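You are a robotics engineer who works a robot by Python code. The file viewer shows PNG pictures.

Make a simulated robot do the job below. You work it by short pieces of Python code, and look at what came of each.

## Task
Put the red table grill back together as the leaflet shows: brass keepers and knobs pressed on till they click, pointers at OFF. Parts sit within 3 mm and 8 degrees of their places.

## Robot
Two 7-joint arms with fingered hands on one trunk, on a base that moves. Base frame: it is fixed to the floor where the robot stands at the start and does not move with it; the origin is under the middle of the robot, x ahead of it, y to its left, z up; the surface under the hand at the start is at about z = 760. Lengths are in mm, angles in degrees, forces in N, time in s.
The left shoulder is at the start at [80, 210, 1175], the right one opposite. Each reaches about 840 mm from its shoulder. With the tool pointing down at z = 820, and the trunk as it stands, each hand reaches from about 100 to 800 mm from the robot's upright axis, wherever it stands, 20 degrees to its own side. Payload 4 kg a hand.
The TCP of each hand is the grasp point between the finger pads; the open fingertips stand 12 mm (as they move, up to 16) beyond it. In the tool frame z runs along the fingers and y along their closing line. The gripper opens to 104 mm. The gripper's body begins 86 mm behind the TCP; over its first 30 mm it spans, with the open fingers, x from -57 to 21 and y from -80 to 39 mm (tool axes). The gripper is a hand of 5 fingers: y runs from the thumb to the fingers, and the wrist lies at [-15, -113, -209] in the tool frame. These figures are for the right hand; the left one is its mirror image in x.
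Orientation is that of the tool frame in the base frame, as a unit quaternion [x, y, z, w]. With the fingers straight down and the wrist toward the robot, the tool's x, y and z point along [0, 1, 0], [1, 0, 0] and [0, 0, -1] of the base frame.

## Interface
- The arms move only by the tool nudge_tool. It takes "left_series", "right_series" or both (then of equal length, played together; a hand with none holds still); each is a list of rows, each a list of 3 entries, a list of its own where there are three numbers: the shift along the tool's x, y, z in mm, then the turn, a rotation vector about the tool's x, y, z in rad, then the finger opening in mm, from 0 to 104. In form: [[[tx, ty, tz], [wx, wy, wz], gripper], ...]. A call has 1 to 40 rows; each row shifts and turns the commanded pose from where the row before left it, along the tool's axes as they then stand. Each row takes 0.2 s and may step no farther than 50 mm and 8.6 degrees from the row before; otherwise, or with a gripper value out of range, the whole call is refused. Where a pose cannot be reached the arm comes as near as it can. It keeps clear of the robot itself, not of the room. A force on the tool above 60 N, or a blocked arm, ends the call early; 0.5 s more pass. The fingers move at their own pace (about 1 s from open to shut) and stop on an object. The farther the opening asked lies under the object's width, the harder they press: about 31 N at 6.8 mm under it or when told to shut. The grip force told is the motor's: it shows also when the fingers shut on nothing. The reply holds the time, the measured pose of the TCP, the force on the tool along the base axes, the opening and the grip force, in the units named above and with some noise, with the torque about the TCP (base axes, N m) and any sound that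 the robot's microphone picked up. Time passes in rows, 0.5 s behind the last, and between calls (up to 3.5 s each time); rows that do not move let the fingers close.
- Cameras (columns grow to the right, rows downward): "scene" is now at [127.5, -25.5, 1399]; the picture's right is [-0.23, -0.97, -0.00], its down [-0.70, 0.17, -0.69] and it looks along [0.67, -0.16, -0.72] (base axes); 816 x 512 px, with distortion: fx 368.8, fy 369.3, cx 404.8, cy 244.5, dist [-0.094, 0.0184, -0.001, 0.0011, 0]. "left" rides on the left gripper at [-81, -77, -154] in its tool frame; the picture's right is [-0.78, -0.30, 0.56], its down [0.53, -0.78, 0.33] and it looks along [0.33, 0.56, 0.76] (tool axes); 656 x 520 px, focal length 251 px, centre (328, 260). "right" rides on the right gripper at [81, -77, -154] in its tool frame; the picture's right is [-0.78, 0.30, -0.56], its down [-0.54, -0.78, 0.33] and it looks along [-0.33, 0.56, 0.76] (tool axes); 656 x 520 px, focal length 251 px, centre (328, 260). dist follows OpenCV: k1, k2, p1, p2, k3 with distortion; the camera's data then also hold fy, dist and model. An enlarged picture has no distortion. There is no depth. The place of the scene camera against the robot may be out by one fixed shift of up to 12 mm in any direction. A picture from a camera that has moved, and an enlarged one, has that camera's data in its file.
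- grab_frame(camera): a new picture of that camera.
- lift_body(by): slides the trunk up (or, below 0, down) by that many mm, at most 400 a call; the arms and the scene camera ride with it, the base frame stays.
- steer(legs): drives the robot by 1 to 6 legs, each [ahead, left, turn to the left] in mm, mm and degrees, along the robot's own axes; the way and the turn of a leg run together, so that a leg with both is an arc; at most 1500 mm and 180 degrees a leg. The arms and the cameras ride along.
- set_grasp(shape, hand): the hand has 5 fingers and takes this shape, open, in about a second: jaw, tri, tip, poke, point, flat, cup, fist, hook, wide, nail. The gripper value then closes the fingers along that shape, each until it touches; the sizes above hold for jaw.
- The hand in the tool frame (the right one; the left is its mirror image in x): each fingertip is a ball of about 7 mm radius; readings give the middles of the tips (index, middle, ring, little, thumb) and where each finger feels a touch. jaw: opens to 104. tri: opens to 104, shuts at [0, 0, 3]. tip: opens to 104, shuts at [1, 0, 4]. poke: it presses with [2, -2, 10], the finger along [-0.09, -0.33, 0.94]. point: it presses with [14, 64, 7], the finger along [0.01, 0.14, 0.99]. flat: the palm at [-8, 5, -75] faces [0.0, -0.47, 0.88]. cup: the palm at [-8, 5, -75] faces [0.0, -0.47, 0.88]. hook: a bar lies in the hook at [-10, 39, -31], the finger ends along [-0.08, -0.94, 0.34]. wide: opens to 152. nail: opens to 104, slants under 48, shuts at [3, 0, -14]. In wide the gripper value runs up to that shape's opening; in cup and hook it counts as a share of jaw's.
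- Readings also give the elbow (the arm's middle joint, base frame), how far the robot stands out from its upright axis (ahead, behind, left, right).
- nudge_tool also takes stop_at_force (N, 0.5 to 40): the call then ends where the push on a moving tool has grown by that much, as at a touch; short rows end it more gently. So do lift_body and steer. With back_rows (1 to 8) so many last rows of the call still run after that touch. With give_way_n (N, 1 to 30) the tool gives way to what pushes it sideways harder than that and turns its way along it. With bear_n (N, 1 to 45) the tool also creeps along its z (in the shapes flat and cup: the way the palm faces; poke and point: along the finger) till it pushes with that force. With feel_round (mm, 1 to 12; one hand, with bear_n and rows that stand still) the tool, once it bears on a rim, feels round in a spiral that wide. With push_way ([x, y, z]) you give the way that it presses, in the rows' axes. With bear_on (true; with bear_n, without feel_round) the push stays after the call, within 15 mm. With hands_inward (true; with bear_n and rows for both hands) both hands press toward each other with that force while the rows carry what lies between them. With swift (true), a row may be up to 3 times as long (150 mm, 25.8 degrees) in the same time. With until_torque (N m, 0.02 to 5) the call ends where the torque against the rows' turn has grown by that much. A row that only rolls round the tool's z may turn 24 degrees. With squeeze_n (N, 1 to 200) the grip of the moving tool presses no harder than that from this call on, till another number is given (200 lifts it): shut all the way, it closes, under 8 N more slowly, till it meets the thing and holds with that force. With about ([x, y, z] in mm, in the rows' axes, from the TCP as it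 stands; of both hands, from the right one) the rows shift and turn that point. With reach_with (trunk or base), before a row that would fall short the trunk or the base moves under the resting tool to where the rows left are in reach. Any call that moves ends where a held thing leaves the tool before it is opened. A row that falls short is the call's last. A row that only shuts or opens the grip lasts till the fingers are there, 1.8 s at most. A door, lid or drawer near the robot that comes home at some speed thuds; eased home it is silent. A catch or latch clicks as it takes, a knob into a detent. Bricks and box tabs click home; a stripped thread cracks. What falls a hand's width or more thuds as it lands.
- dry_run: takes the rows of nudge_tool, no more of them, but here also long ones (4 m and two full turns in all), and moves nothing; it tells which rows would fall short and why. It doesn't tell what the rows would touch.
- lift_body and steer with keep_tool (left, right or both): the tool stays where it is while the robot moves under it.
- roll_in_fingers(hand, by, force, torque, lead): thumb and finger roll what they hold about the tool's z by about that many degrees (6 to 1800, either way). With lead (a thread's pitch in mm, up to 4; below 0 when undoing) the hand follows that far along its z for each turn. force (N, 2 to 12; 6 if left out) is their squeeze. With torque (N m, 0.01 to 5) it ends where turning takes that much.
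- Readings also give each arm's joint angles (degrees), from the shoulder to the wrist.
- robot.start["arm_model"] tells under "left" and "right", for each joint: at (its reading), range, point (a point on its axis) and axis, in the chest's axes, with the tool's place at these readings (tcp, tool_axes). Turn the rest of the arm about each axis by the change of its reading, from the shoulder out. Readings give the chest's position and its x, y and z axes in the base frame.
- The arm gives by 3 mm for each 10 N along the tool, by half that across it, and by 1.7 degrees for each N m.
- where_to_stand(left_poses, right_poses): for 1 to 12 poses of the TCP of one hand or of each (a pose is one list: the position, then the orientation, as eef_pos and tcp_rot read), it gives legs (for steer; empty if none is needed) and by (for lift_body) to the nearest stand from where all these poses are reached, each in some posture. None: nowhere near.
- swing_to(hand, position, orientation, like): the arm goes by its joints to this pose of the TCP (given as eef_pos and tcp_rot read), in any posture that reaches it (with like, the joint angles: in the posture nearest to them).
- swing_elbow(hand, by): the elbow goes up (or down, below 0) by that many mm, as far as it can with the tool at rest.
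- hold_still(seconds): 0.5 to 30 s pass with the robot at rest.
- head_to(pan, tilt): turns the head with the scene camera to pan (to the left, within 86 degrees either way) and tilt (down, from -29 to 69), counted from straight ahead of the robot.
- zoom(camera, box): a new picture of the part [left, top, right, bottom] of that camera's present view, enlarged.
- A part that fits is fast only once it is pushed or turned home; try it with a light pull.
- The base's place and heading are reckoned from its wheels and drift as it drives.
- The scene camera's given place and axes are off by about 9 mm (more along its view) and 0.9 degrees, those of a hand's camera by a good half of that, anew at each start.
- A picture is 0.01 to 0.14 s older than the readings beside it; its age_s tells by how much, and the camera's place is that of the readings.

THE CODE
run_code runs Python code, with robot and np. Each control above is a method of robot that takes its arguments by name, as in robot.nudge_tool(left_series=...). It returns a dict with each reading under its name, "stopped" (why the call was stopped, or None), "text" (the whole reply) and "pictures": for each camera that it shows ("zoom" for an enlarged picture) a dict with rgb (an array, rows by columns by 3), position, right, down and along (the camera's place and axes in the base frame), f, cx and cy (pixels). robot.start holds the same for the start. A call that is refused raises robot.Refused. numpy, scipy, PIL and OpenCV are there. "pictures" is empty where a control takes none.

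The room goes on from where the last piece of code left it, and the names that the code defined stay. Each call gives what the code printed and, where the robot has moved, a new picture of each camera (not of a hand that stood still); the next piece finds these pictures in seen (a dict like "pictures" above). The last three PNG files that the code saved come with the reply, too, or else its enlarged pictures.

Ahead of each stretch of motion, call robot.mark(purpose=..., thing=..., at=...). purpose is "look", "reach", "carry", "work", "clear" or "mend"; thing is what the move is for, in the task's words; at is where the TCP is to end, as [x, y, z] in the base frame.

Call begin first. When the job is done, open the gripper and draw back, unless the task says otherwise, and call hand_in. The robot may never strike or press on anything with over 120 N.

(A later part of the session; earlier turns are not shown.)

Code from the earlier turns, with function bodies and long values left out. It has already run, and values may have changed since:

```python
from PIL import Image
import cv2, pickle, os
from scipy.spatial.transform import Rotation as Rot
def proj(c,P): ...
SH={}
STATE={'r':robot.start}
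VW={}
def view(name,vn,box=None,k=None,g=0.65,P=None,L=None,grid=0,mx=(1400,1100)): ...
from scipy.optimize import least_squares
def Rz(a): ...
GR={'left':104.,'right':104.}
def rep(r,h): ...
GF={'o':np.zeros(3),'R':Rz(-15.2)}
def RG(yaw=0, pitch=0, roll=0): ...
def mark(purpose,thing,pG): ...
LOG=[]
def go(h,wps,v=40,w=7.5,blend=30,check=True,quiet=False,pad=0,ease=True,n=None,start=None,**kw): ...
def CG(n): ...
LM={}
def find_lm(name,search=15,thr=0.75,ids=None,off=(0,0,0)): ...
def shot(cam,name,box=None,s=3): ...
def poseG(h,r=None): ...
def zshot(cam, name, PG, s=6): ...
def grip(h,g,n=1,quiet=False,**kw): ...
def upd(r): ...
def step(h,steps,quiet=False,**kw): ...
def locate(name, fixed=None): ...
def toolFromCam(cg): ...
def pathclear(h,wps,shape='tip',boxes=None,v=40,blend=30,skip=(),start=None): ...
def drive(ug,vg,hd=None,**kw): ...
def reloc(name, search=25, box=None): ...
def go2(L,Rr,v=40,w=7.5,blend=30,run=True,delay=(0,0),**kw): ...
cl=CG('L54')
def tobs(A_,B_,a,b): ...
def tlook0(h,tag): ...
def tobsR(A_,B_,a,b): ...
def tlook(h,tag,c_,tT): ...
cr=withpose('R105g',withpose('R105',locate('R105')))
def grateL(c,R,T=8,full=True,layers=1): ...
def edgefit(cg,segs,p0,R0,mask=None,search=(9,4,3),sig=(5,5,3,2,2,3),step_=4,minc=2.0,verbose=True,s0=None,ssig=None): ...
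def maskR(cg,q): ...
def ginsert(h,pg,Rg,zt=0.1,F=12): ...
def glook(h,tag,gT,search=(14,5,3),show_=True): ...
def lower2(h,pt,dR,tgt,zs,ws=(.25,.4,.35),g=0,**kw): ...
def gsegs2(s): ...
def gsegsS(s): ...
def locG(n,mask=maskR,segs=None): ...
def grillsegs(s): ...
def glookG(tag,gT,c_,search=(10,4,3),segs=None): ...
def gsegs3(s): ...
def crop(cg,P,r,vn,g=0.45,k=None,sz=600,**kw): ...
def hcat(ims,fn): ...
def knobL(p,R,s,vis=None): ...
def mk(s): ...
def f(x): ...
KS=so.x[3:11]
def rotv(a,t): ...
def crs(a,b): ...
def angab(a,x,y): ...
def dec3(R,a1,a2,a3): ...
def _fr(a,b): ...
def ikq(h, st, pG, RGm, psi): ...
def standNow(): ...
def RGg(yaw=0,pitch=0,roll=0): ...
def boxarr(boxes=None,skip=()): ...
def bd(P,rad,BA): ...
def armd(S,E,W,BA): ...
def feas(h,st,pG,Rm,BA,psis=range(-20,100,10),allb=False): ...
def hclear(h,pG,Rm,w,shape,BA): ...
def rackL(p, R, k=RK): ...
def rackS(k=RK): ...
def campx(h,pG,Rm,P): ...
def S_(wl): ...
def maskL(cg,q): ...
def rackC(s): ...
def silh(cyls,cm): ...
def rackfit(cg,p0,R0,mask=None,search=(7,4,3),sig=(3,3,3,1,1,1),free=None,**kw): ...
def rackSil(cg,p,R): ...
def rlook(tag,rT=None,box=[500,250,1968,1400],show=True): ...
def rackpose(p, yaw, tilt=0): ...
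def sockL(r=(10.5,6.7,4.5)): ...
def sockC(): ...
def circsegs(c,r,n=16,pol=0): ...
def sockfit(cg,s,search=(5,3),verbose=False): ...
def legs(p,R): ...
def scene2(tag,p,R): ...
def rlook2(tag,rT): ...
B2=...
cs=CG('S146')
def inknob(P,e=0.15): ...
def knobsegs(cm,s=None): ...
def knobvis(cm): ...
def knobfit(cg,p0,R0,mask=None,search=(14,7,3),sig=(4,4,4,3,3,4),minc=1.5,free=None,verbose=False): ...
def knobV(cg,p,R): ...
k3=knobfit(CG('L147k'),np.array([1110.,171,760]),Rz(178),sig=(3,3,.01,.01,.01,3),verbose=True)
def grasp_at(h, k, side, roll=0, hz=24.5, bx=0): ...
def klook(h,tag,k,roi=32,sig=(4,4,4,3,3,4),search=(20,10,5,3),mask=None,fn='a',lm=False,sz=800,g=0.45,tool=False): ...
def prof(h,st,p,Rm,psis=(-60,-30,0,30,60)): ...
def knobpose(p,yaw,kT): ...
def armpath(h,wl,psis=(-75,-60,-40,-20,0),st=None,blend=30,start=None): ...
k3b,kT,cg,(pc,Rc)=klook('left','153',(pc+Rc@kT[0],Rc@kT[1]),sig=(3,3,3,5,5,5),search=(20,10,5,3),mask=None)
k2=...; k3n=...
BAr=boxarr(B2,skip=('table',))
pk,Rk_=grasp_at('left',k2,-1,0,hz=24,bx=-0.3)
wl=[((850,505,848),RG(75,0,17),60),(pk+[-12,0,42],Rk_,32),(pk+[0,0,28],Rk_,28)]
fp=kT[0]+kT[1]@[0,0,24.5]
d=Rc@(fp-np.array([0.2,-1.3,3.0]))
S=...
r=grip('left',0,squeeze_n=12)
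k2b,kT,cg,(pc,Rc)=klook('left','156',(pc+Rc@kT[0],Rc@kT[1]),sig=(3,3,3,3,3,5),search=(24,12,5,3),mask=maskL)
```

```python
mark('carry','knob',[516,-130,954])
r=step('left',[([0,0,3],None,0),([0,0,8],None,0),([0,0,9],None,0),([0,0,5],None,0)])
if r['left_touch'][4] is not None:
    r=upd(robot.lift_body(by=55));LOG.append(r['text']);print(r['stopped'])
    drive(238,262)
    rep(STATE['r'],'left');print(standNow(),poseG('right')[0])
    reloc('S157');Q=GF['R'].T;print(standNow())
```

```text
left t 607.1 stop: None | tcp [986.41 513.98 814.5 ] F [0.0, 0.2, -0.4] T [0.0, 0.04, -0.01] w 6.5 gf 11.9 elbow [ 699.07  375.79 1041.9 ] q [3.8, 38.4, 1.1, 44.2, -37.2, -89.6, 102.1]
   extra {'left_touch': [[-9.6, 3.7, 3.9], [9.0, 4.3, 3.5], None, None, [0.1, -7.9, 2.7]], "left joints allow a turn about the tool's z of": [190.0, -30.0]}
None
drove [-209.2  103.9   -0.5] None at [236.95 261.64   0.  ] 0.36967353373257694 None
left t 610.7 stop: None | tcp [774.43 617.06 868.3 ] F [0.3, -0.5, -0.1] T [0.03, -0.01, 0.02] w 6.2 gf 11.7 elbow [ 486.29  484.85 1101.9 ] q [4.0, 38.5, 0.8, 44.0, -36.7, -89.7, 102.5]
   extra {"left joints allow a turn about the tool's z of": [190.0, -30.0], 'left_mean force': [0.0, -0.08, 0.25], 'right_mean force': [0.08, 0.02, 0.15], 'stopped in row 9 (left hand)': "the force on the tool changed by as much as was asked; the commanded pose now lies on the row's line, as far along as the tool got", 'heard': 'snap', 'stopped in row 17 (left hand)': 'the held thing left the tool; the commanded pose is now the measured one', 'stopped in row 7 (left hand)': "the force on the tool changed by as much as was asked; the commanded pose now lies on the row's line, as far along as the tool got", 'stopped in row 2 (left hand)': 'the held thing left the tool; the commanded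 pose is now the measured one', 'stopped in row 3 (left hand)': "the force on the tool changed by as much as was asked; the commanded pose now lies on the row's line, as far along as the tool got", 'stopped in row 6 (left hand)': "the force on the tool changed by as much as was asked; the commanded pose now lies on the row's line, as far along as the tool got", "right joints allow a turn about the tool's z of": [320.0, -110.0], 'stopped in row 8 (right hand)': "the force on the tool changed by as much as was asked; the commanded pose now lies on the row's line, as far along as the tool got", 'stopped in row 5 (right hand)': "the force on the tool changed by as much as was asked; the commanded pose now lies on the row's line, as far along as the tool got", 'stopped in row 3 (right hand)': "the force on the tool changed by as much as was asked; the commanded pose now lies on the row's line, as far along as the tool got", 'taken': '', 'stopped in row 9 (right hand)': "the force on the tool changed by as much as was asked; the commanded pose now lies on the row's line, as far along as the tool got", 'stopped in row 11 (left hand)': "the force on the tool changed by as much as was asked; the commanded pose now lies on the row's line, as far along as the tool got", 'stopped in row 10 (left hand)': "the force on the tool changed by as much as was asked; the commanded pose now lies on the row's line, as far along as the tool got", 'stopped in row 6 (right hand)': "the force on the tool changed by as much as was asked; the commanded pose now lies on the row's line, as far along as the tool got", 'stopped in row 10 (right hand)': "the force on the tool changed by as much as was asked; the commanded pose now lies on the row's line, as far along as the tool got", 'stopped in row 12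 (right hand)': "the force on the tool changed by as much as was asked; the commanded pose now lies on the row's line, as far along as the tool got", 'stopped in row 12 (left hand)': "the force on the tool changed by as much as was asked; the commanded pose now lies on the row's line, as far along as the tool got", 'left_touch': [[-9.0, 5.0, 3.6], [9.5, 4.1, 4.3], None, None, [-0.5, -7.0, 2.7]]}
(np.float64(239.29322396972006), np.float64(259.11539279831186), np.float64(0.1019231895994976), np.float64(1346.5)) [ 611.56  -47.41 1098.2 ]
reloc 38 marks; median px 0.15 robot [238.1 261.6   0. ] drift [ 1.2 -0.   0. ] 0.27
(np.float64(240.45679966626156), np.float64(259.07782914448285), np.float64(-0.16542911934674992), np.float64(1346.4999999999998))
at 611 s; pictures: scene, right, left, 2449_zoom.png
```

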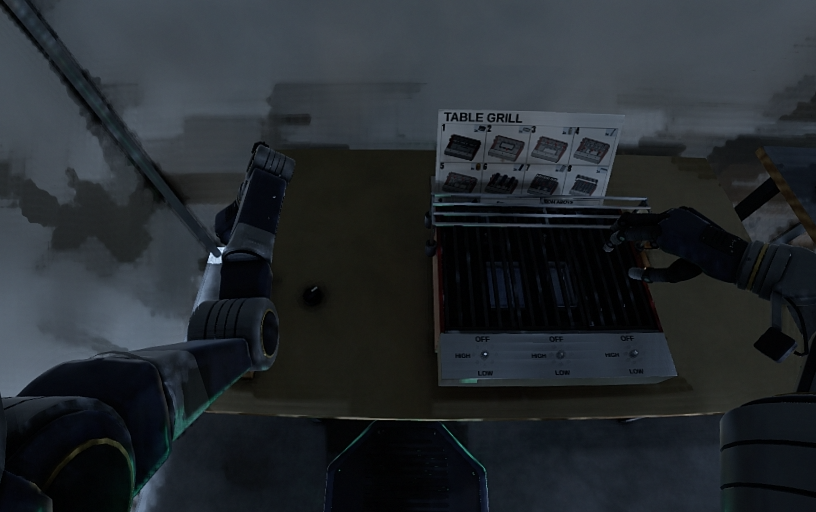

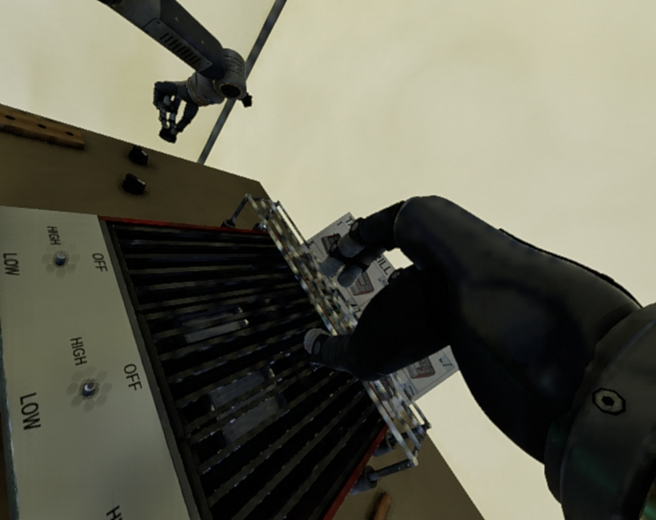

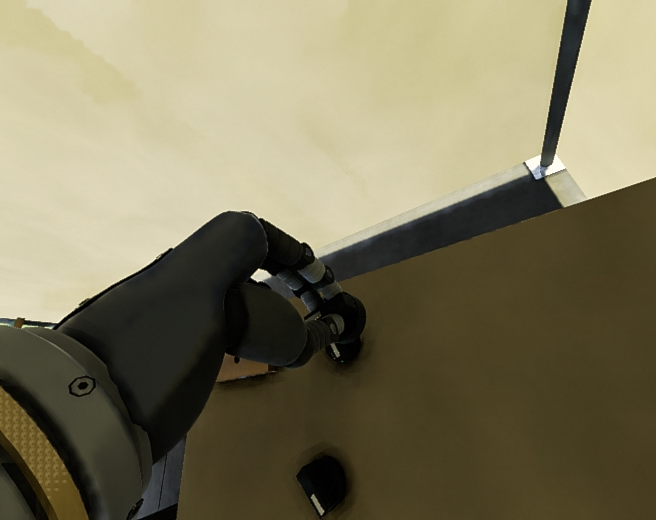

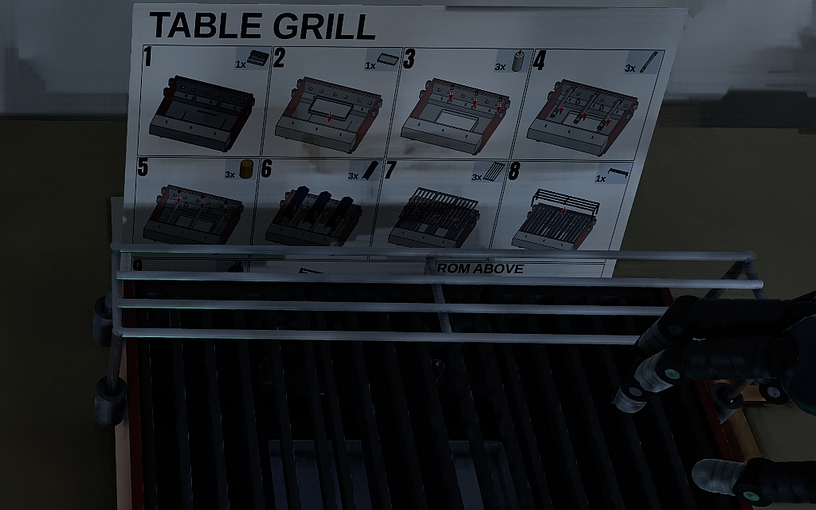

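```python
print(STATE['r']['clock'],poseG('left')[0],poseG('right')[0],GR)
shot('right','R157',None,3);find_lm('R157',search=14,ids=[k for k in LM if not k.startswith('lf')]);locate('R157')
zshot('right','R157a',np.array([[516,130,925],[516,130,940]]),6);zshot('right','R157b',np.array([[516,0,925],[516,0,940]]),6)
zshot('scene','S157st',np.array([[u,v,z] for u in(480,560) for v in(-170,170) for z in(925,940)]),6)
def stemL(c,top=936.5,r=3.0):
    t=np.linspace(0,2*np.pi,33);return [np.c_[516.2+r*np.cos(t),c+r*np.sin(t),z+0*t] for z in(925.5,top)]
ims=[crop(CG('R157a'),[516.2,130,931],12,'x1',g=0.6,sz=450,L=stemL(130))['img'],crop(CG('R157b'),[516.2,0,931],12,'x2',g=0.6,sz=450,L=stemL(0))['img']]
ims+=[crop(CG('S157st'),[516.2,c,931],12,'x%d'%c,g=0.6,sz=450,L=stemL(c))['img'] for c in(0,-130)]
pc,Rc=poseG('left');kq=(pc+Rc@np.array([0.2,-2,27.5]),Rc@np.diag([1,-1,-1.]))
zshot('left','L157',kq[0]+np.array([[a,b,z] for a in(-32,32) for b in(-32,32) for z in(-15,40)]),6)
zshot('right','R157k',kq[0]+np.array([[0,0,15]]),6)
i2=[crop(CG('L157'),kq[0]+[0,0,15],40,'kk',g=0.4,sz=900)['img'],crop(CG('R157k'),kq[0]+[0,0,15],60,'kr',g=0.6,sz=700)['img']]
Image.fromarray(VW['kk']['img']).save('c.png');hcat(ims,'a');hcat(i2,'b')
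print([ (k,np.round(LM[k]['P'],1).tolist()) for k in LM if not k.startswith('lf')])
```

```text
610.7 [777.26 614.52 868.3 ] [ 611.29  -49.18 1098.2 ] {'left': 0.0, 'right': 40.0}
locate R157 5 pts, shift [-1.08 -1.04  0.37  0.01 -0.21  0.08] med res 0.41 max 1.1
[('pn0', [545.9, 130.6, 925.5]), ('pn1', [545.9, 0.5, 925.5]), ('pn2', [545.6, -129.9, 925.4]), ('pn3', [516.3, 165.8, 925.5]), ('pn4', [516.3, 35.9, 925.5]), ('pn5', [516.6, -94.5, 925.5]), ('pn6', [487.9, 0.6, 925.5]), ('pn7', [487.4, -129.8, 925.4])]
at 611 s; pictures: c.png, a.png, b.png
```

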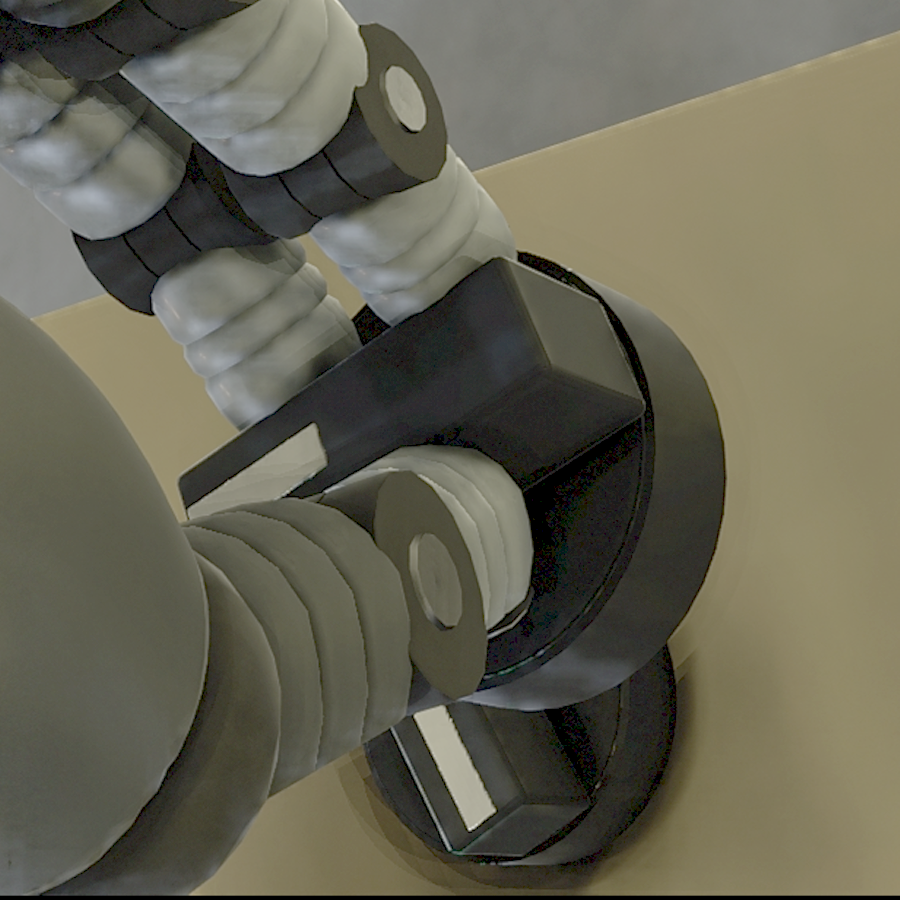

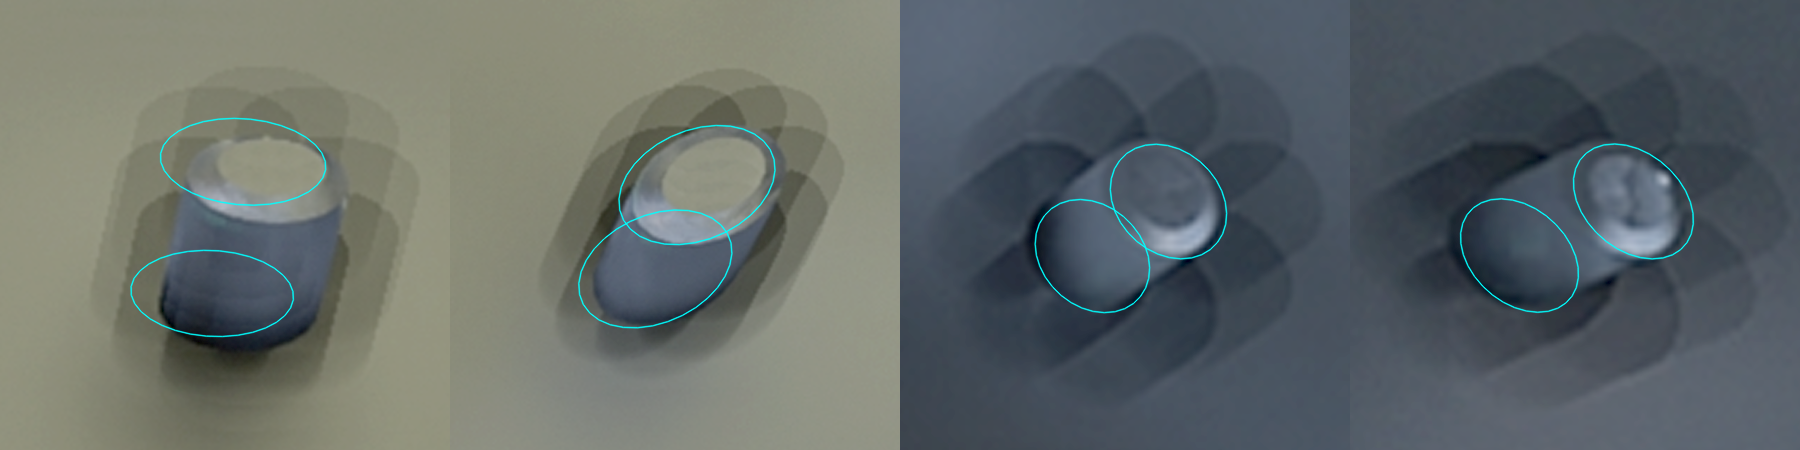

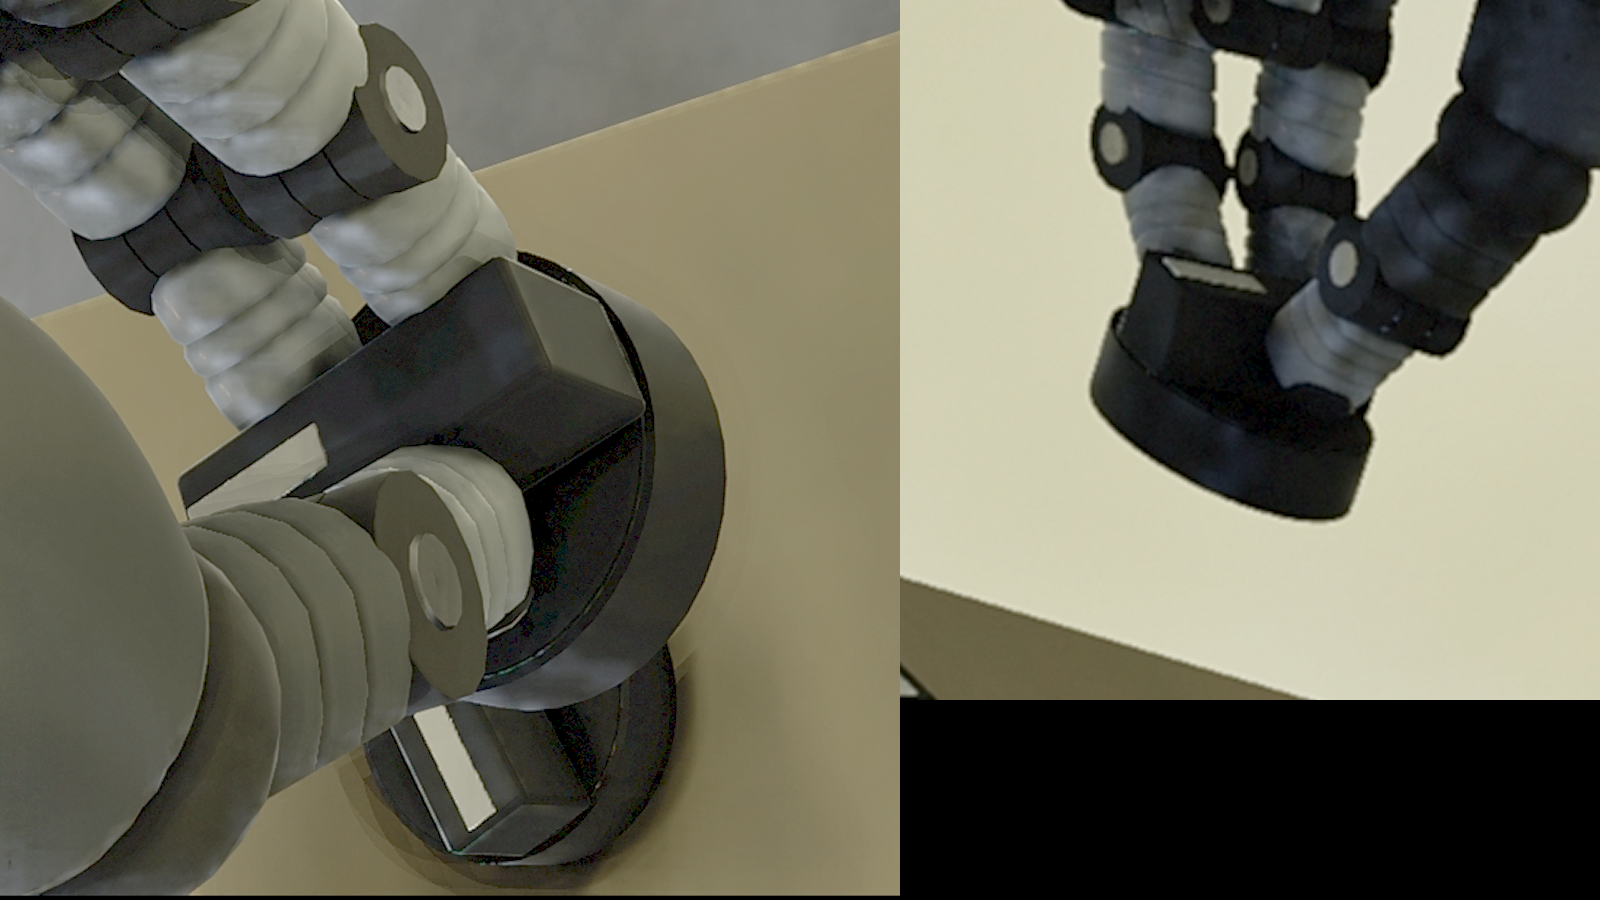

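```python
KS0=KS.copy()
for nm,k_ in[('L149',(np.array([1110.78,170.46,759.94]),Rz(178.7))),('L154',k3n),('L155',(np.array([984.86,513.69,761.08]),Rz(-165.57))),('L147k',k3)]:
    knobfit(CG(nm),*k_,mask=maskL if nm=='L155' else None,search=(8,4,3),sig=(3,3,1,.5,.5,2),free=(.3,.5,.5,.3,.01,.7,.7,.3),verbose=True)
print(KS.round(2))
def mkmask(vw,polys):
    Ps=[np.array([[(x-vw['cx'])/vw['f'],(y-vw['cy'])/vw['f']] for x,y in p],np.float32) for p in polys]
    def m(cg,q):
        x=(float((q[0]-cg['cx'])/cg['f']),float((q[1]-cg['cy'])/cg['f']));return any(cv2.pointPolygonTest(P,x,False)>=0 for P in Ps)
    return m
print(VW['kk']['f'],SH['L157']['f'],SH['L157']['cx'],np.round(CG('L157')['along']-CG('L157')['along'],3))
maskK=mkmask(VW['kk'],[[(0,280),(70,335),(175,505),(290,487),(325,480),(380,448),(440,432),(505,448),(540,485),(547,600),(528,636),(498,648),(488,698),(465,713),(412,722),(270,810),(140,900),(0,900)],
   [(0,0),(330,0),(410,20),(460,140),(528,236),(520,248),(495,243),(232,424),(195,400),(140,320),(60,245),(0,170)]])
```

```text
Traceback (most recent call last):
  File "code224", line 21, in edgefit
    so=least_squares(f,np.zeros(6+len(s)),loss='cauchy');p=p0+so.x[:3];R=Rot.from_rotvec(np.radians(so.x[3:6])).as_matrix()@R0
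  File "code224", line 18, in f
    SG=segs(np.array(s0)+x[6:]) if s0 is not None else segs(s);A=np.array([a[0] for a in SG],float)[J];B=np.array([a[1] for a in SG],float)[J]
       ~~~~^^^^^^^^^^^^^^^^^^^^
  File "code293", line 31, in <lambda>
    else: p,R,s=edgefit(cg,lambda s:(lambda S:[S[i] for i in kp])(knobsegs(cm,s)),p,R,mask=mask,search=se,sig=sig,step_=2,minc=minc,verbose=False,s0=KS,ssig=free)
                                    ~~~~~~~~~~~~~~~~~~~~~~~~~~~~~^^^^^^^^^^^^^^^^
  File "code293", line 31, in <lambda>
    else: p,R,s=edgefit(cg,lambda s:(lambda S:[S[i] for i in kp])(knobsegs(cm,s)),p,R,mask=mask,search=se,sig=sig,step_=2,minc=minc,verbose=False,s0=KS,ssig=free)
                                               ~^^^
IndexError: list index out of range
at 611 s; pictures: none, as the robot has not moved
```

```python
def knobsegs(cm,s=None):
    Rk,hs,Lf,wf,hf,x0,x1,hw=KS if s is None else s;S=[]
    def poly(P,ms):
        for i,m in enumerate(ms):
            X=np.linspace(P[i],P[i+1],m+1)
            for j in range(m): S.append((X[j]*.9+X[j+1]*.1,X[j]*.1+X[j+1]*.9,0))
    poly(np.array([[a*Lf/2,b*wf/2,hf] for a,b in[(1,1),(1,-1),(-1,-1),(-1,1),(1,1)]]),(3,10,3,10))
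    poly(np.array([[x,y,hf+.5] for x,y in[(x0,hw),(x0,-hw),(x1,-hw),(x1,hw),(x0,hw)]]),(2,7,2,7))
    for a in(1,-1):
        for b in(1,-1): poly(np.array([[a*Lf/2,b*wf/2,hs+1.5],[a*Lf/2,b*wf/2,hf-1]]),(4,))
    S+=circsegs([0,0,0.2],Rk-0.1,36)+circsegs([0,0,hs-.3],Rk-0.2,36)
    S+=silh([([0,0,1],[0,0,hs-1],Rk)],cm)
    return S
def inknob(P,e=0.35):
    Rk,hs,Lf,wf,hf=KS[:5]
    return ((np.hypot(P[:,0],P[:,1])<Rk-e-.1)&(P[:,2]>e)&(P[:,2]<hs-e-.1))|((np.abs(P[:,0])<Lf/2-.15)&(np.abs(P[:,1])<wf/2-.15)&(P[:,2]>hs-1)&(P[:,2]<hf-.15))
for nm,k_ in[('L149',(np.array([1110.78,170.46,759.94]),Rz(178.7))),('L154',k3n),('L155',(np.array([984.86,513.69,761.08]),Rz(-165.57))),('L147k',k3)]:
    knobfit(CG(nm),*k_,mask=maskL if nm=='L155' else None,search=(10,5,3),sig=(3,3,1,.5,.5,2),free=(.3,.5,.5,.3,.01,.7,.7,.3),verbose=True)
print(KS.round(2))
def mkmask(vw,polys):
    Ps=[np.array([[(x-vw['cx'])/vw['f'],(y-vw['cy'])/vw['f']] for x,y in p],np.float32) for p in polys]
    def m(cg,q):
        x=(float((q[0]-cg['cx'])/cg['f']),float((q[1]-cg['cy'])/cg['f']));return any(cv2.pointPolygonTest(P,x,False)>=0 for P in Ps)
    return m
maskK=mkmask(VW['kk'],[[(0,280),(70,335),(175,505),(290,487),(325,480),(380,448),(440,432),(505,448),(540,485),(547,600),(528,636),(498,648),(488,698),(465,713),(412,722),(270,810),(140,900),(0,900)],
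   [(0,0),(330,0),(410,20),(460,140),(528,236),(520,248),(495,243),(232,424),(195,400),(140,320),(60,245),(0,170)]])
```

```text
knob [1110.96  170.1   759.7 ] [178.38  -0.87  -0.1 ] [20.01 14.15 37.98 11.16 30.09  2.95 18.69  2.07]
knob [691.09 480.9  758.41] [-48.3   -1.09  -0.5 ] [20.11 14.38 39.   11.42 30.09  2.73 18.61  2.1 ]
knob [984.66 513.82 761.44] [-165.35   -1.02    0.02] [19.79 13.8  36.87 11.03 30.09  2.32 17.93  1.99]
knob [1111.17  168.97  758.34] [179.26   0.51  -0.26] [20.11 13.89 37.56 10.86 30.08  2.59 17.78  2.14]
[19.59 14.23 37.2  10.99 30.09  2.25 17.95  2.09]
at 611 s; pictures: none, as the robot has not moved
```

```python
KS=np.array([20,14,37.8,11,30,2.7,18.4,2.05])
cg=CG('L157');pc,Rc=toolFromCam(cg)
for ty in(-1,-3):
    kq=(pc+Rc@np.array([0.,ty,27]),Rc@np.diag([1,-1,-1.]))
    p,R=knobfit(cg,*kq,mask=maskK,search=(22,12,6,3),sig=(3,3,2,5,5,4),verbose=True);kT=(Rc.T@(p-pc),Rc.T@R)
    print(kT[0].round(2),(kT[0]+kT[1]@[0,0,24.5]).round(2),Rot.from_matrix(kT[1]@np.diag([1,-1,-1.])).as_rotvec(degrees=True).round(2))
crop(cg,p+[0,0,15],40,'a',g=0.4,sz=800,L=knobV(cg,p,R))
STEM={c:np.array([516.3,c+0.3]) for c in(130,0,-130)}
wl=[(*knobpose(p_,yw,kT),0) for p_,yw in[((700,500,905),150),((610,330,965),95),((535,100,985),40),((516.3,-100,975),3),((516.3,-129.7,956),0)]]
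wr=[((560,-220,1080),RG(65,12),40),((470,-345,1030),RG(80,0),40)]
print(pathclear('left',wl,'tri',boxes=B2,skip=('table',)),pathclear('right',wr,'tri',boxes=B2))
for k,v in armpath('left',wl,psis=(-60,-30,0,30)).items(): print(k,v)
go2(wl,wr,v=36,w=7,blend=40,run=False)
print(campx('right',(470,-345,1030),RGg(80),[[516,c,930] for c in(-130,0,130)]))
```

```text
knob [779.43 610.18 846.24] [-164.73   -1.9     1.65] []
[-1.08 -5.7  22.72] [-1.91 -5.05 -1.76] [ 1.5   1.95 -0.97]
knob [777.97 611.21 842.05] [-162.49    0.22    1.29] []
[ 0.09 -4.33 26.91] [ 0.19 -3.86  2.41] [ 1.12 -0.2  -3.18]
((35.0, 'stem-130', [0.0, -11.0, 3.0]), [516.0, -133.0, 983.0]) ((130.6, 'front', [9.0, 27.0, 4.0]), [514.0, -284.0, 1055.0])
-60 (7, (176.9, 'front', [723.0, 534.0, 914.0]))
-30 (14, (174.9, 'front', [731.0, 545.0, 908.0]))
0 (23, (158.1, 'front', [523.0, -40.0, 1005.0]))
30 (16, (177.3, 'front', [523.0, -40.0, 1005.0]))
32 DRY: right hand would fall short: row 30 (row 30: joint 2, 6 at its end (1 is at the shoulder); short by 12.0 mm and 1.0 degrees; another posture of the arm reaches the last pose; with reach_with the robot looks for a place from which the rows are in reach)
left fingertips at the last pose, as now bent (base frame): [[453.0, -364.0, 980.0], [470.0, -369.0, 979.0], [488.0, -359.0, 1049.0], [500.0, -360.0, 1055.0], [467.0, -345.0, 980.0]]
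right fingertips at the last pose, as now bent (base frame): [[372.0, -526.0, 1026.0], [389.0, -533.0, 1026.0], [389.0, -570.0, 1086.0], [400.0, -576.0, 1092.0], [359.0, -580.0, 1027.0]]
[([338.0, 196.0], 388, False), ([348.0, 143.0], 452, False), ([356.0, 103.0], 517, False)]
at 611 s; pictures: scene, a.png
```

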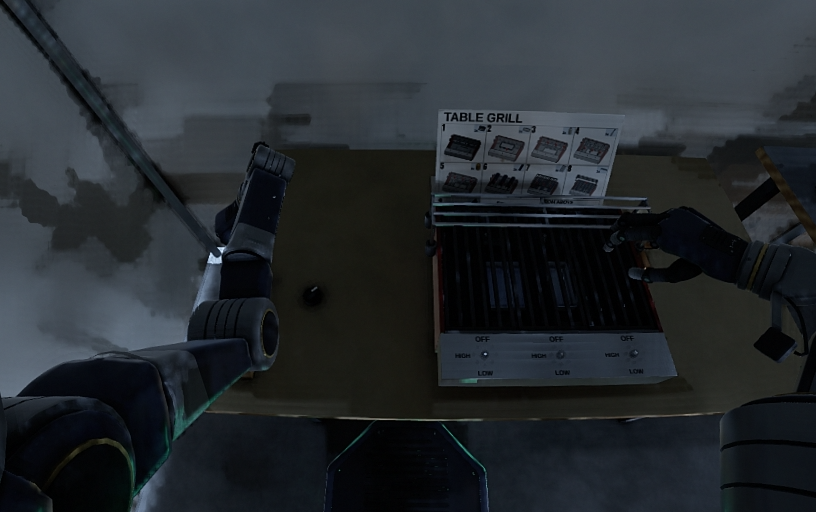

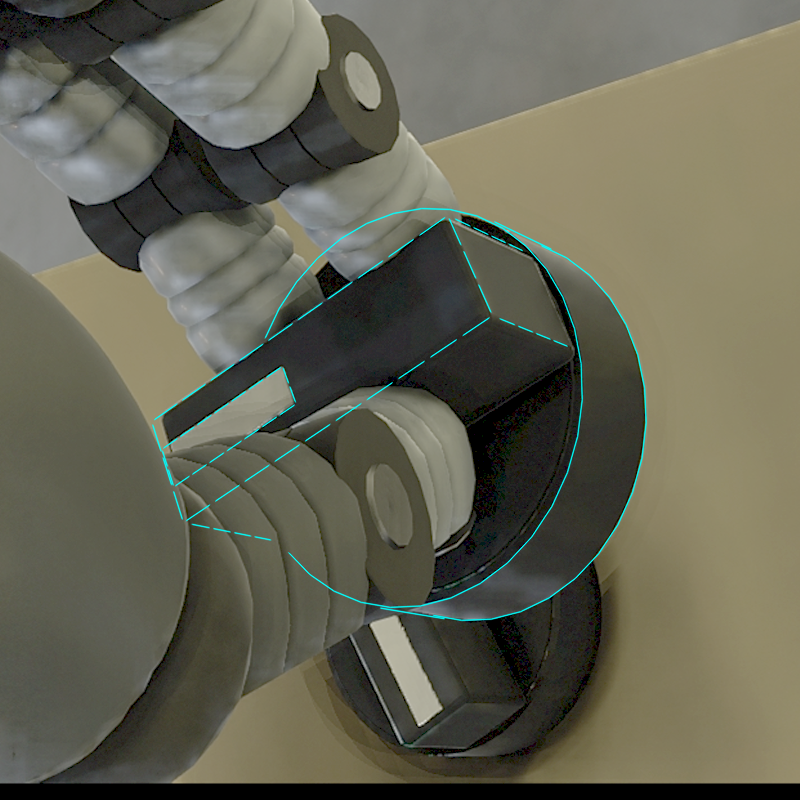

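```python
def knobman(obs,rim,p0,R0,sig=(3,3,3,4,4,4),camsig={}):
    # obs: (view, model point, pixel); rim: (view, z, pixel) on the skirt's circle at height z
    t=np.linspace(0,2*np.pi,1441)
    def f(x):
        R=Rot.from_rotvec(np.radians(x[3:6])).as_matrix()@R0;p=p0+x[:3];e=[]
        for c,m_,q in obs: k=((p-c['position'])@c['along'])/c['f']/0.2;e+=list((proj(c,p+R@np.array(m_,float))[0]-q)*k)
        for c,z,q in rim:
            k=((p-c['position'])@c['along'])/c['f']/0.15;P=proj(c,p+np.c_[19.95*np.cos(t),19.95*np.sin(t),z+0*t]@R.T);i=np.linalg.norm(P-q,axis=1).argmin();i=min(max(i,1),len(t)-2);d=P[i+1]-P[i-1];d/=np.linalg.norm(d);e.append((d[0]*(q[1]-P[i,1])-d[1]*(q[0]-P[i,0]))*k)
        return np.concatenate([e,x[:6]/np.array(sig)])
    s=least_squares(f,np.zeros(6),loss='soft_l1');R=Rot.from_rotvec(np.radians(s.x[3:6])).as_matrix()@R0
    print('knobman',(p0+s.x[:3]).round(2),Rot.from_matrix(R).as_euler('ZYX',degrees=True).round(2),'sd',np.sqrt(np.diag(np.linalg.inv(s.jac.T@s.jac))).round(2),'max',np.abs(s.fun).max().round(1));return p0+s.x[:3],R
kk=VW['kk'];hl=18.9
ob=[(kk,[-hl,-5.5,30],(502,255)),(kk,[-hl,5.5,30],(550,368)),(kk,[-hl,5.5,14],(646,411)),(kk,[-hl,-5.5,14],(599,297)),(kk,[hl,-5.5,30],(177,482)),(kk,[2.7,-2.05,30.5],(315,422)),(kk,[2.7,2.05,30.5],(328,466))]
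rim=[(kk,0,q) for q in[(725,470),(700,365),(668,645),(600,695),(520,711)]]+[(kk,14,q) for q in[(654,450),(630,580),(545,668),(560,265)]]
p,R=knobman(ob,rim,pc+Rc@np.array([0.,-2.5,27.5]),Rc@np.diag([1,-1,-1.]));kT=(Rc.T@(p-pc),Rc.T@R)
print(kT[0].round(2),(kT[0]+kT[1]@[0,0,24.5]).round(2),Rot.from_matrix(kT[1]@np.diag([1,-1,-1.])).as_rotvec(degrees=True).round(2))
crop(cg,p+[0,0,15],40,'a',g=0.4,sz=800,L=knobV(cg,p,R))
wl=[(*knobpose(p_,yw,kT),0) for p_,yw in[((700,500,905),150),((610,330,965),95),((535,100,985),40),((516.3,-100,975),3),((516.3,-129.7,954),0)]]
for pe,Re in[((490,-325,1030),RG(70,18)),((520,-325,1020),RG(75,12))]:
    wr=[((570,-220,1075),RG(60,22),40),(pe,Re,40)];go2(wl,wr,v=36,w=7,blend=40,run=False);print(campx('right',pe,Q@Re,[[516,c,930] for c in(-130,0,130)]),pathclear('right',wr,'tri',boxes=B2))
```

```text
knobman [777.76 611.24 841.09] [-163.27    0.81    1.73] sd [0.34 0.16 0.82 0.39 0.42 0.38] max 5.7
[ 0.28 -4.24 27.86] [ 0.63 -3.59  3.37] [ 1.55 -0.78 -2.38]
32 DRY: right hand would fall short: row 29, 30, 31 (row 29: joint 2, 6 at its end (1 is at the shoulder); short by 11.0 mm and 1.0 degrees; another posture of the arm reaches the last pose; with reach_with the robot looks for a place from which the rows are in reach)
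left fingertips at the last pose, as now bent (base frame): [[452.0, -363.0, 979.0], [470.0, -368.0, 979.0], [487.0, -357.0, 1049.0], [499.0, -358.0, 1055.0], [466.0, -344.0, 980.0]]
right fingertips at the last pose, as now bent (base frame): [[401.0, -512.0, 1035.0], [416.0, -522.0, 1035.0], [401.0, -573.0, 1081.0], [410.0, -582.0, 1087.0], [380.0, -561.0, 1019.0]]
[([279.0, 223.0], 375, False), ([276.0, 173.0], 454, False), ([274.0, 138.0], 533, False)] ((130.6, 'front', [9.0, 27.0, 4.0]), [521.0, -285.0, 1047.0])
32 DRY: right hand would fall short: row 30, 32 (row 30: joint 2, 6 at its end (1 is at the shoulder); short by 9.0 mm and 1.0 degrees; another posture of the arm reaches the last pose; with reach_with the robot looks for a place from which the rows are in reach)
left fingertips at the last pose, as now bent (base frame): [[452.0, -363.0, 979.0], [470.0, -368.0, 979.0], [487.0, -357.0, 1049.0], [499.0, -358.0, 1055.0], [466.0, -344.0, 980.0]]
right fingertips at the last pose, as now bent (base frame): [[428.0, -518.0, 1021.0], [444.0, -526.0, 1021.0], [436.0, -574.0, 1073.0], [445.0, -581.0, 1079.0], [411.0, -570.0, 1011.0]]
[([283.0, 203.0], 357, False), ([289.0, 152.0], 435, False), ([293.0, 117.0], 512, False)] ((122.6, 'front', [9.0, 27.0, 4.0]), [536.0, -292.0, 1037.0])
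at 611 s; pictures: scene, a.png
```

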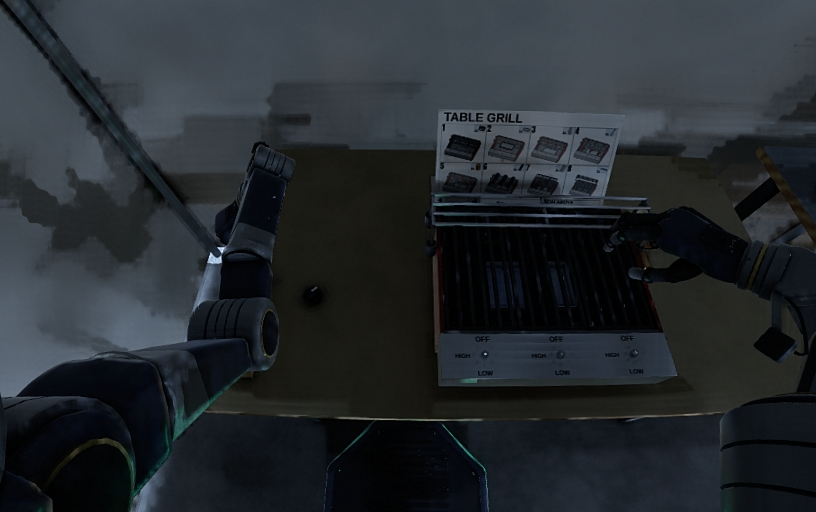

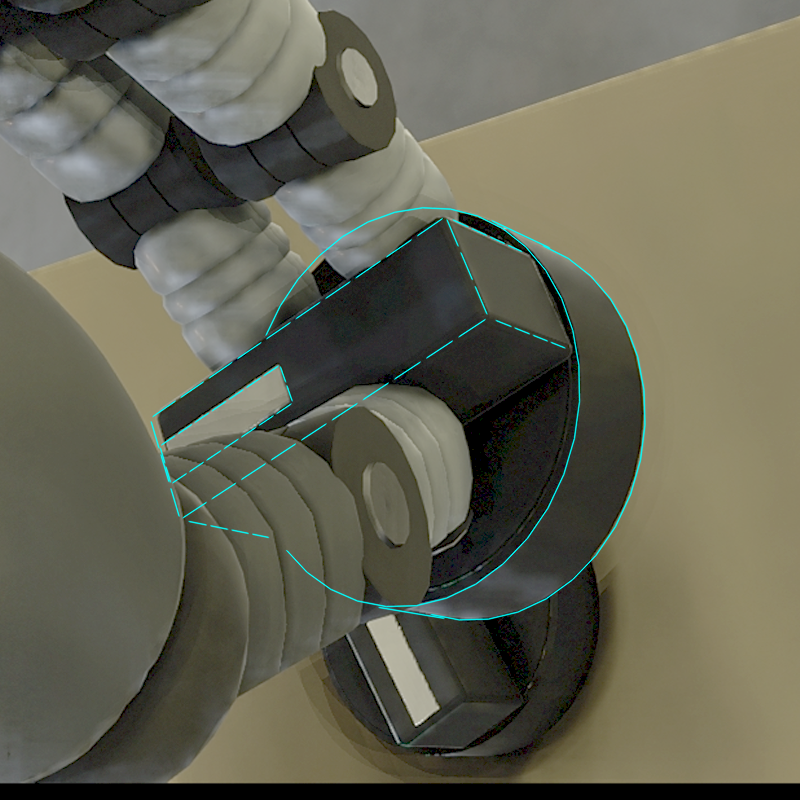

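```python
for pe,Re in[((500,-310,1000),RG(45,10)),((480,-300,990),RG(55,10)),((450,-310,980),RG(40,10)),((520,-320,990),RG(30,15))]:
    wr=[((575,-210,1065),RG(45,20),40),(pe,Re,40)];go2(wl,wr,v=36,w=7,blend=40,run=False);print(pe,campx('right',pe,Q@Re,[[516,c,930] for c in(-130,0,130)]),pathclear('right',wr,'tri',boxes=B2))
```

```text
32 DRY: every row is in reach
left fingertips at the last pose, as now bent (base frame): [[452.0, -363.0, 979.0], [470.0, -368.0, 979.0], [487.0, -357.0, 1049.0], [499.0, -358.0, 1055.0], [466.0, -344.0, 980.0]]
right fingertips at the last pose, as now bent (base frame): [[426.0, -506.0, 1001.0], [435.0, -521.0, 1001.0], [406.0, -557.0, 1054.0], [411.0, -568.0, 1060.0], [385.0, -542.0, 993.0]]
(500, -310, 1000) [([237.0, 178.0], 288, False), ([204.0, 96.0], 321, False), ([178.0, 30.0], 353, False)] ((101.0, 'front', [9.0, 27.0, 4.0]), [514.0, -291.0, 1012.0])
32 DRY: every row is in reach
left fingertips at the last pose, as now bent (base frame): [[452.0, -363.0, 979.0], [470.0, -368.0, 979.0], [487.0, -357.0, 1049.0], [499.0, -358.0, 1055.0], [466.0, -344.0, 980.0]]
right fingertips at the last pose, as now bent (base frame): [[404.0, -488.0, 991.0], [416.0, -501.0, 991.0], [394.0, -542.0, 1045.0], [400.0, -552.0, 1050.0], [370.0, -531.0, 983.0]]
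(480, -300, 990) [([282.0, 189.0], 312, False), ([262.0, 118.0], 360, False), ([247.0, 64.0], 409, False)] ((87.8, 'front', [9.0, 27.0, 4.0]), [483.0, -297.0, 992.0])
32 DRY: every row is in reach
left fingertips at the last pose, as now bent (base frame): [[452.0, -363.0, 979.0], [470.0, -368.0, 979.0], [487.0, -357.0, 1049.0], [499.0, -358.0, 1055.0], [466.0, -344.0, 980.0]]
right fingertips at the last pose, as now bent (base frame): [[379.0, -496.0, 981.0], [387.0, -512.0, 981.0], [355.0, -545.0, 1035.0], [358.0, -557.0, 1040.0], [335.0, -529.0, 973.0]]
(450, -310, 980) [([268.0, 167.0], 301, False), ([226.0, 86.0], 325, False), ([189.0, 17.0], 350, False)] ((89.0, 'front', [9.0, 27.0, 4.0]), [469.0, -295.0, 993.0])
32 DRY: every row is in reach
left fingertips at the last pose, as now bent (base frame): [[452.0, -363.0, 979.0], [470.0, -368.0, 979.0], [487.0, -357.0, 1049.0], [499.0, -358.0, 1055.0], [466.0, -344.0, 980.0]]
right fingertips at the last pose, as now bent (base frame): [[448.0, -525.0, 994.0], [453.0, -542.0, 994.0], [411.0, -571.0, 1043.0], [412.0, -583.0, 1048.0], [399.0, -549.0, 980.0]]
(520, -320, 990) [([164.0, 169.0], 234, False), ([91.0, 66.0], 245, False), ([24.0, -28.0], 256, False)] ((102.4, 'front', [9.0, 27.0, 4.0]), [535.0, -289.0, 1011.0])
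at 611 s; pictures: scene
```

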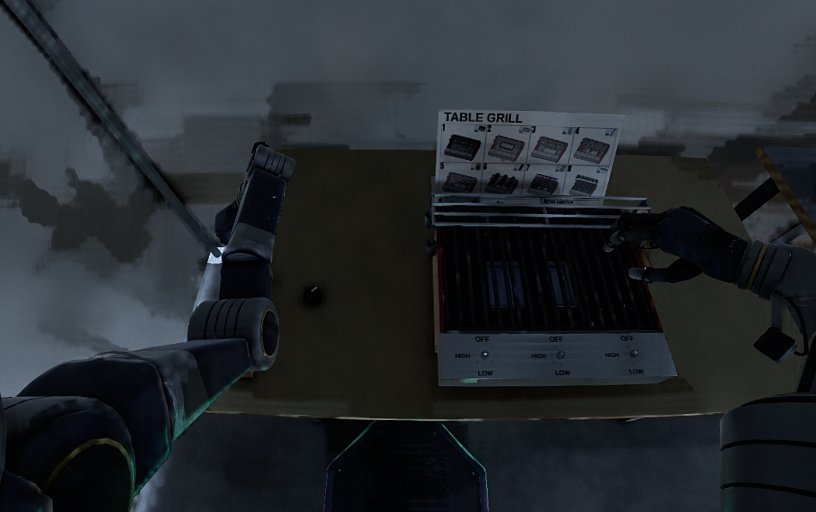

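```python
wl=[(*knobpose(p_,yw,kT),0) for p_,yw in[((700,500,905),150),((610,330,965),95),((535,100,985),40),((516.3,-100,975),3),((516.3,-129.7,956),0)]]
wr=[((575,-210,1065),RG(45,20),40),((480,-305,990),RG(52,10),40)]
mark('carry','knob',[516,-130,954])
r=go2(wl,wr,v=36,w=7,blend=40)
PN=[k for k in LM if not k.startswith('lf')]
def pcam(h,n,s=4):
    # a sharp picture of the panel, located on its lettering
    c0=None
    if h=='scene': zshot(h,n,np.array([[u,v,z] for u in(478,556) for v in(-175,190) for z in(925,990)]),s)
    else: shot(h,n,None,s)
    find_lm(n,search=14,ids=PN)
    return n
pcam('left','L158');locate('L158');pcam('right','R158');locate('R158')
cl,cr=CG('L158'),CG('R158');pc,Rc=toolFromCam(cl);kq=(pc+Rc@kT[0],Rc@kT[1]);print(kq[0],Rot.from_matrix(kq[1]).as_euler('ZYX',degrees=True))
zshot('scene','S158',np.array([[516+a,-130+b,z] for a in(-50,50) for b in(-50,50) for z in(925,990)]),6);cs=CG('S158')
def stemL(c,top=936.5,r=3.0):
    t=np.linspace(0,2*np.pi,33);return [np.c_[STEM[c][0]+r*np.cos(t),STEM[c][1]+r*np.sin(t),z+0*t] for z in(925.5,top)]
ims=[crop(c_,[516,-130,958],55,'x'+str(i),g=0.45,sz=620,L=knobV(c_,*kq)+stemL(-130))['img'] for i,c_ in enumerate((cl,cr,cs))]
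view(cl,'b',g=0.5,mx=(1000,800));view(cr,'c',g=0.5,mx=(1000,800));hcat(ims,'a')
```

```text
left t 617.4 stop: None | tcp [ 515.28 -132.52  985.7 ] F [0.4, 0.3, 0.1] T [0.01, -0.02, -0.02] w 6.2 gf 12.4 elbow [ 468.58  283.84 1165.5 ] q [-54.1, 55.7, -33.9, 41.9, 38.8, -54.9, -19.9]
   extra {'left_touch': [[-7.5, 3.7, 3.4], [9.1, 4.0, 4.4], None, None, [1.3, -8.2, 2.9]], "left joints allow a turn about the tool's z of": [30.0, -90.0], "right joints allow a turn about the tool's z of": [180.0, -40.0]}
right t 617.4 stop: None | tcp [ 479.77 -306.39  990.  ] F [-0.3, 0.7, -0.4] T [-0.02, 0.01, -0.02] w 40.9 gf 0.1 elbow [ 224.64 -184.66 1178.4 ] q [-72.8, -57.4, 112.5, 55.2, 96.1, -102.7, -105.6]
   extra {'left_touch': [[-7.5, 3.7, 3.4], [9.1, 4.0, 4.4], None, None, [1.3, -8.2, 2.9]], "left joints allow a turn about the tool's z of": [30.0, -90.0], "right joints allow a turn about the tool's z of": [180.0, -40.0]}
Traceback (most recent call last):
  File "code312", line 13, in <module>
    pcam('left','L158');locate('L158');pcam('right','R158');locate('R158')
                        ~~~~~~^^^^^^^^
  File "code43", line 17, in locate
    s=least_squares(f,np.zeros(6),loss='soft_l1');Rn=R0_@Rot.from_rotvec(np.radians(s.x[3:])).as_matrix()
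  File "code43", line 15, in f
    X=(P-c0['position']-x[:3])@(R0_@Rot.from_rotvec(np.radians(x[3:])).as_matrix());sd=np.hypot(sg*0.4,0.25/X[:,2])
       ~^~~~~~~~~~~~~~~
ValueError: operands could not be broadcast together with shapes (0,) (3,)
at 617 s; pictures: scene, right, left, 2515_zoom.png, 2516_zoom.png, 2517_zoom.png
```

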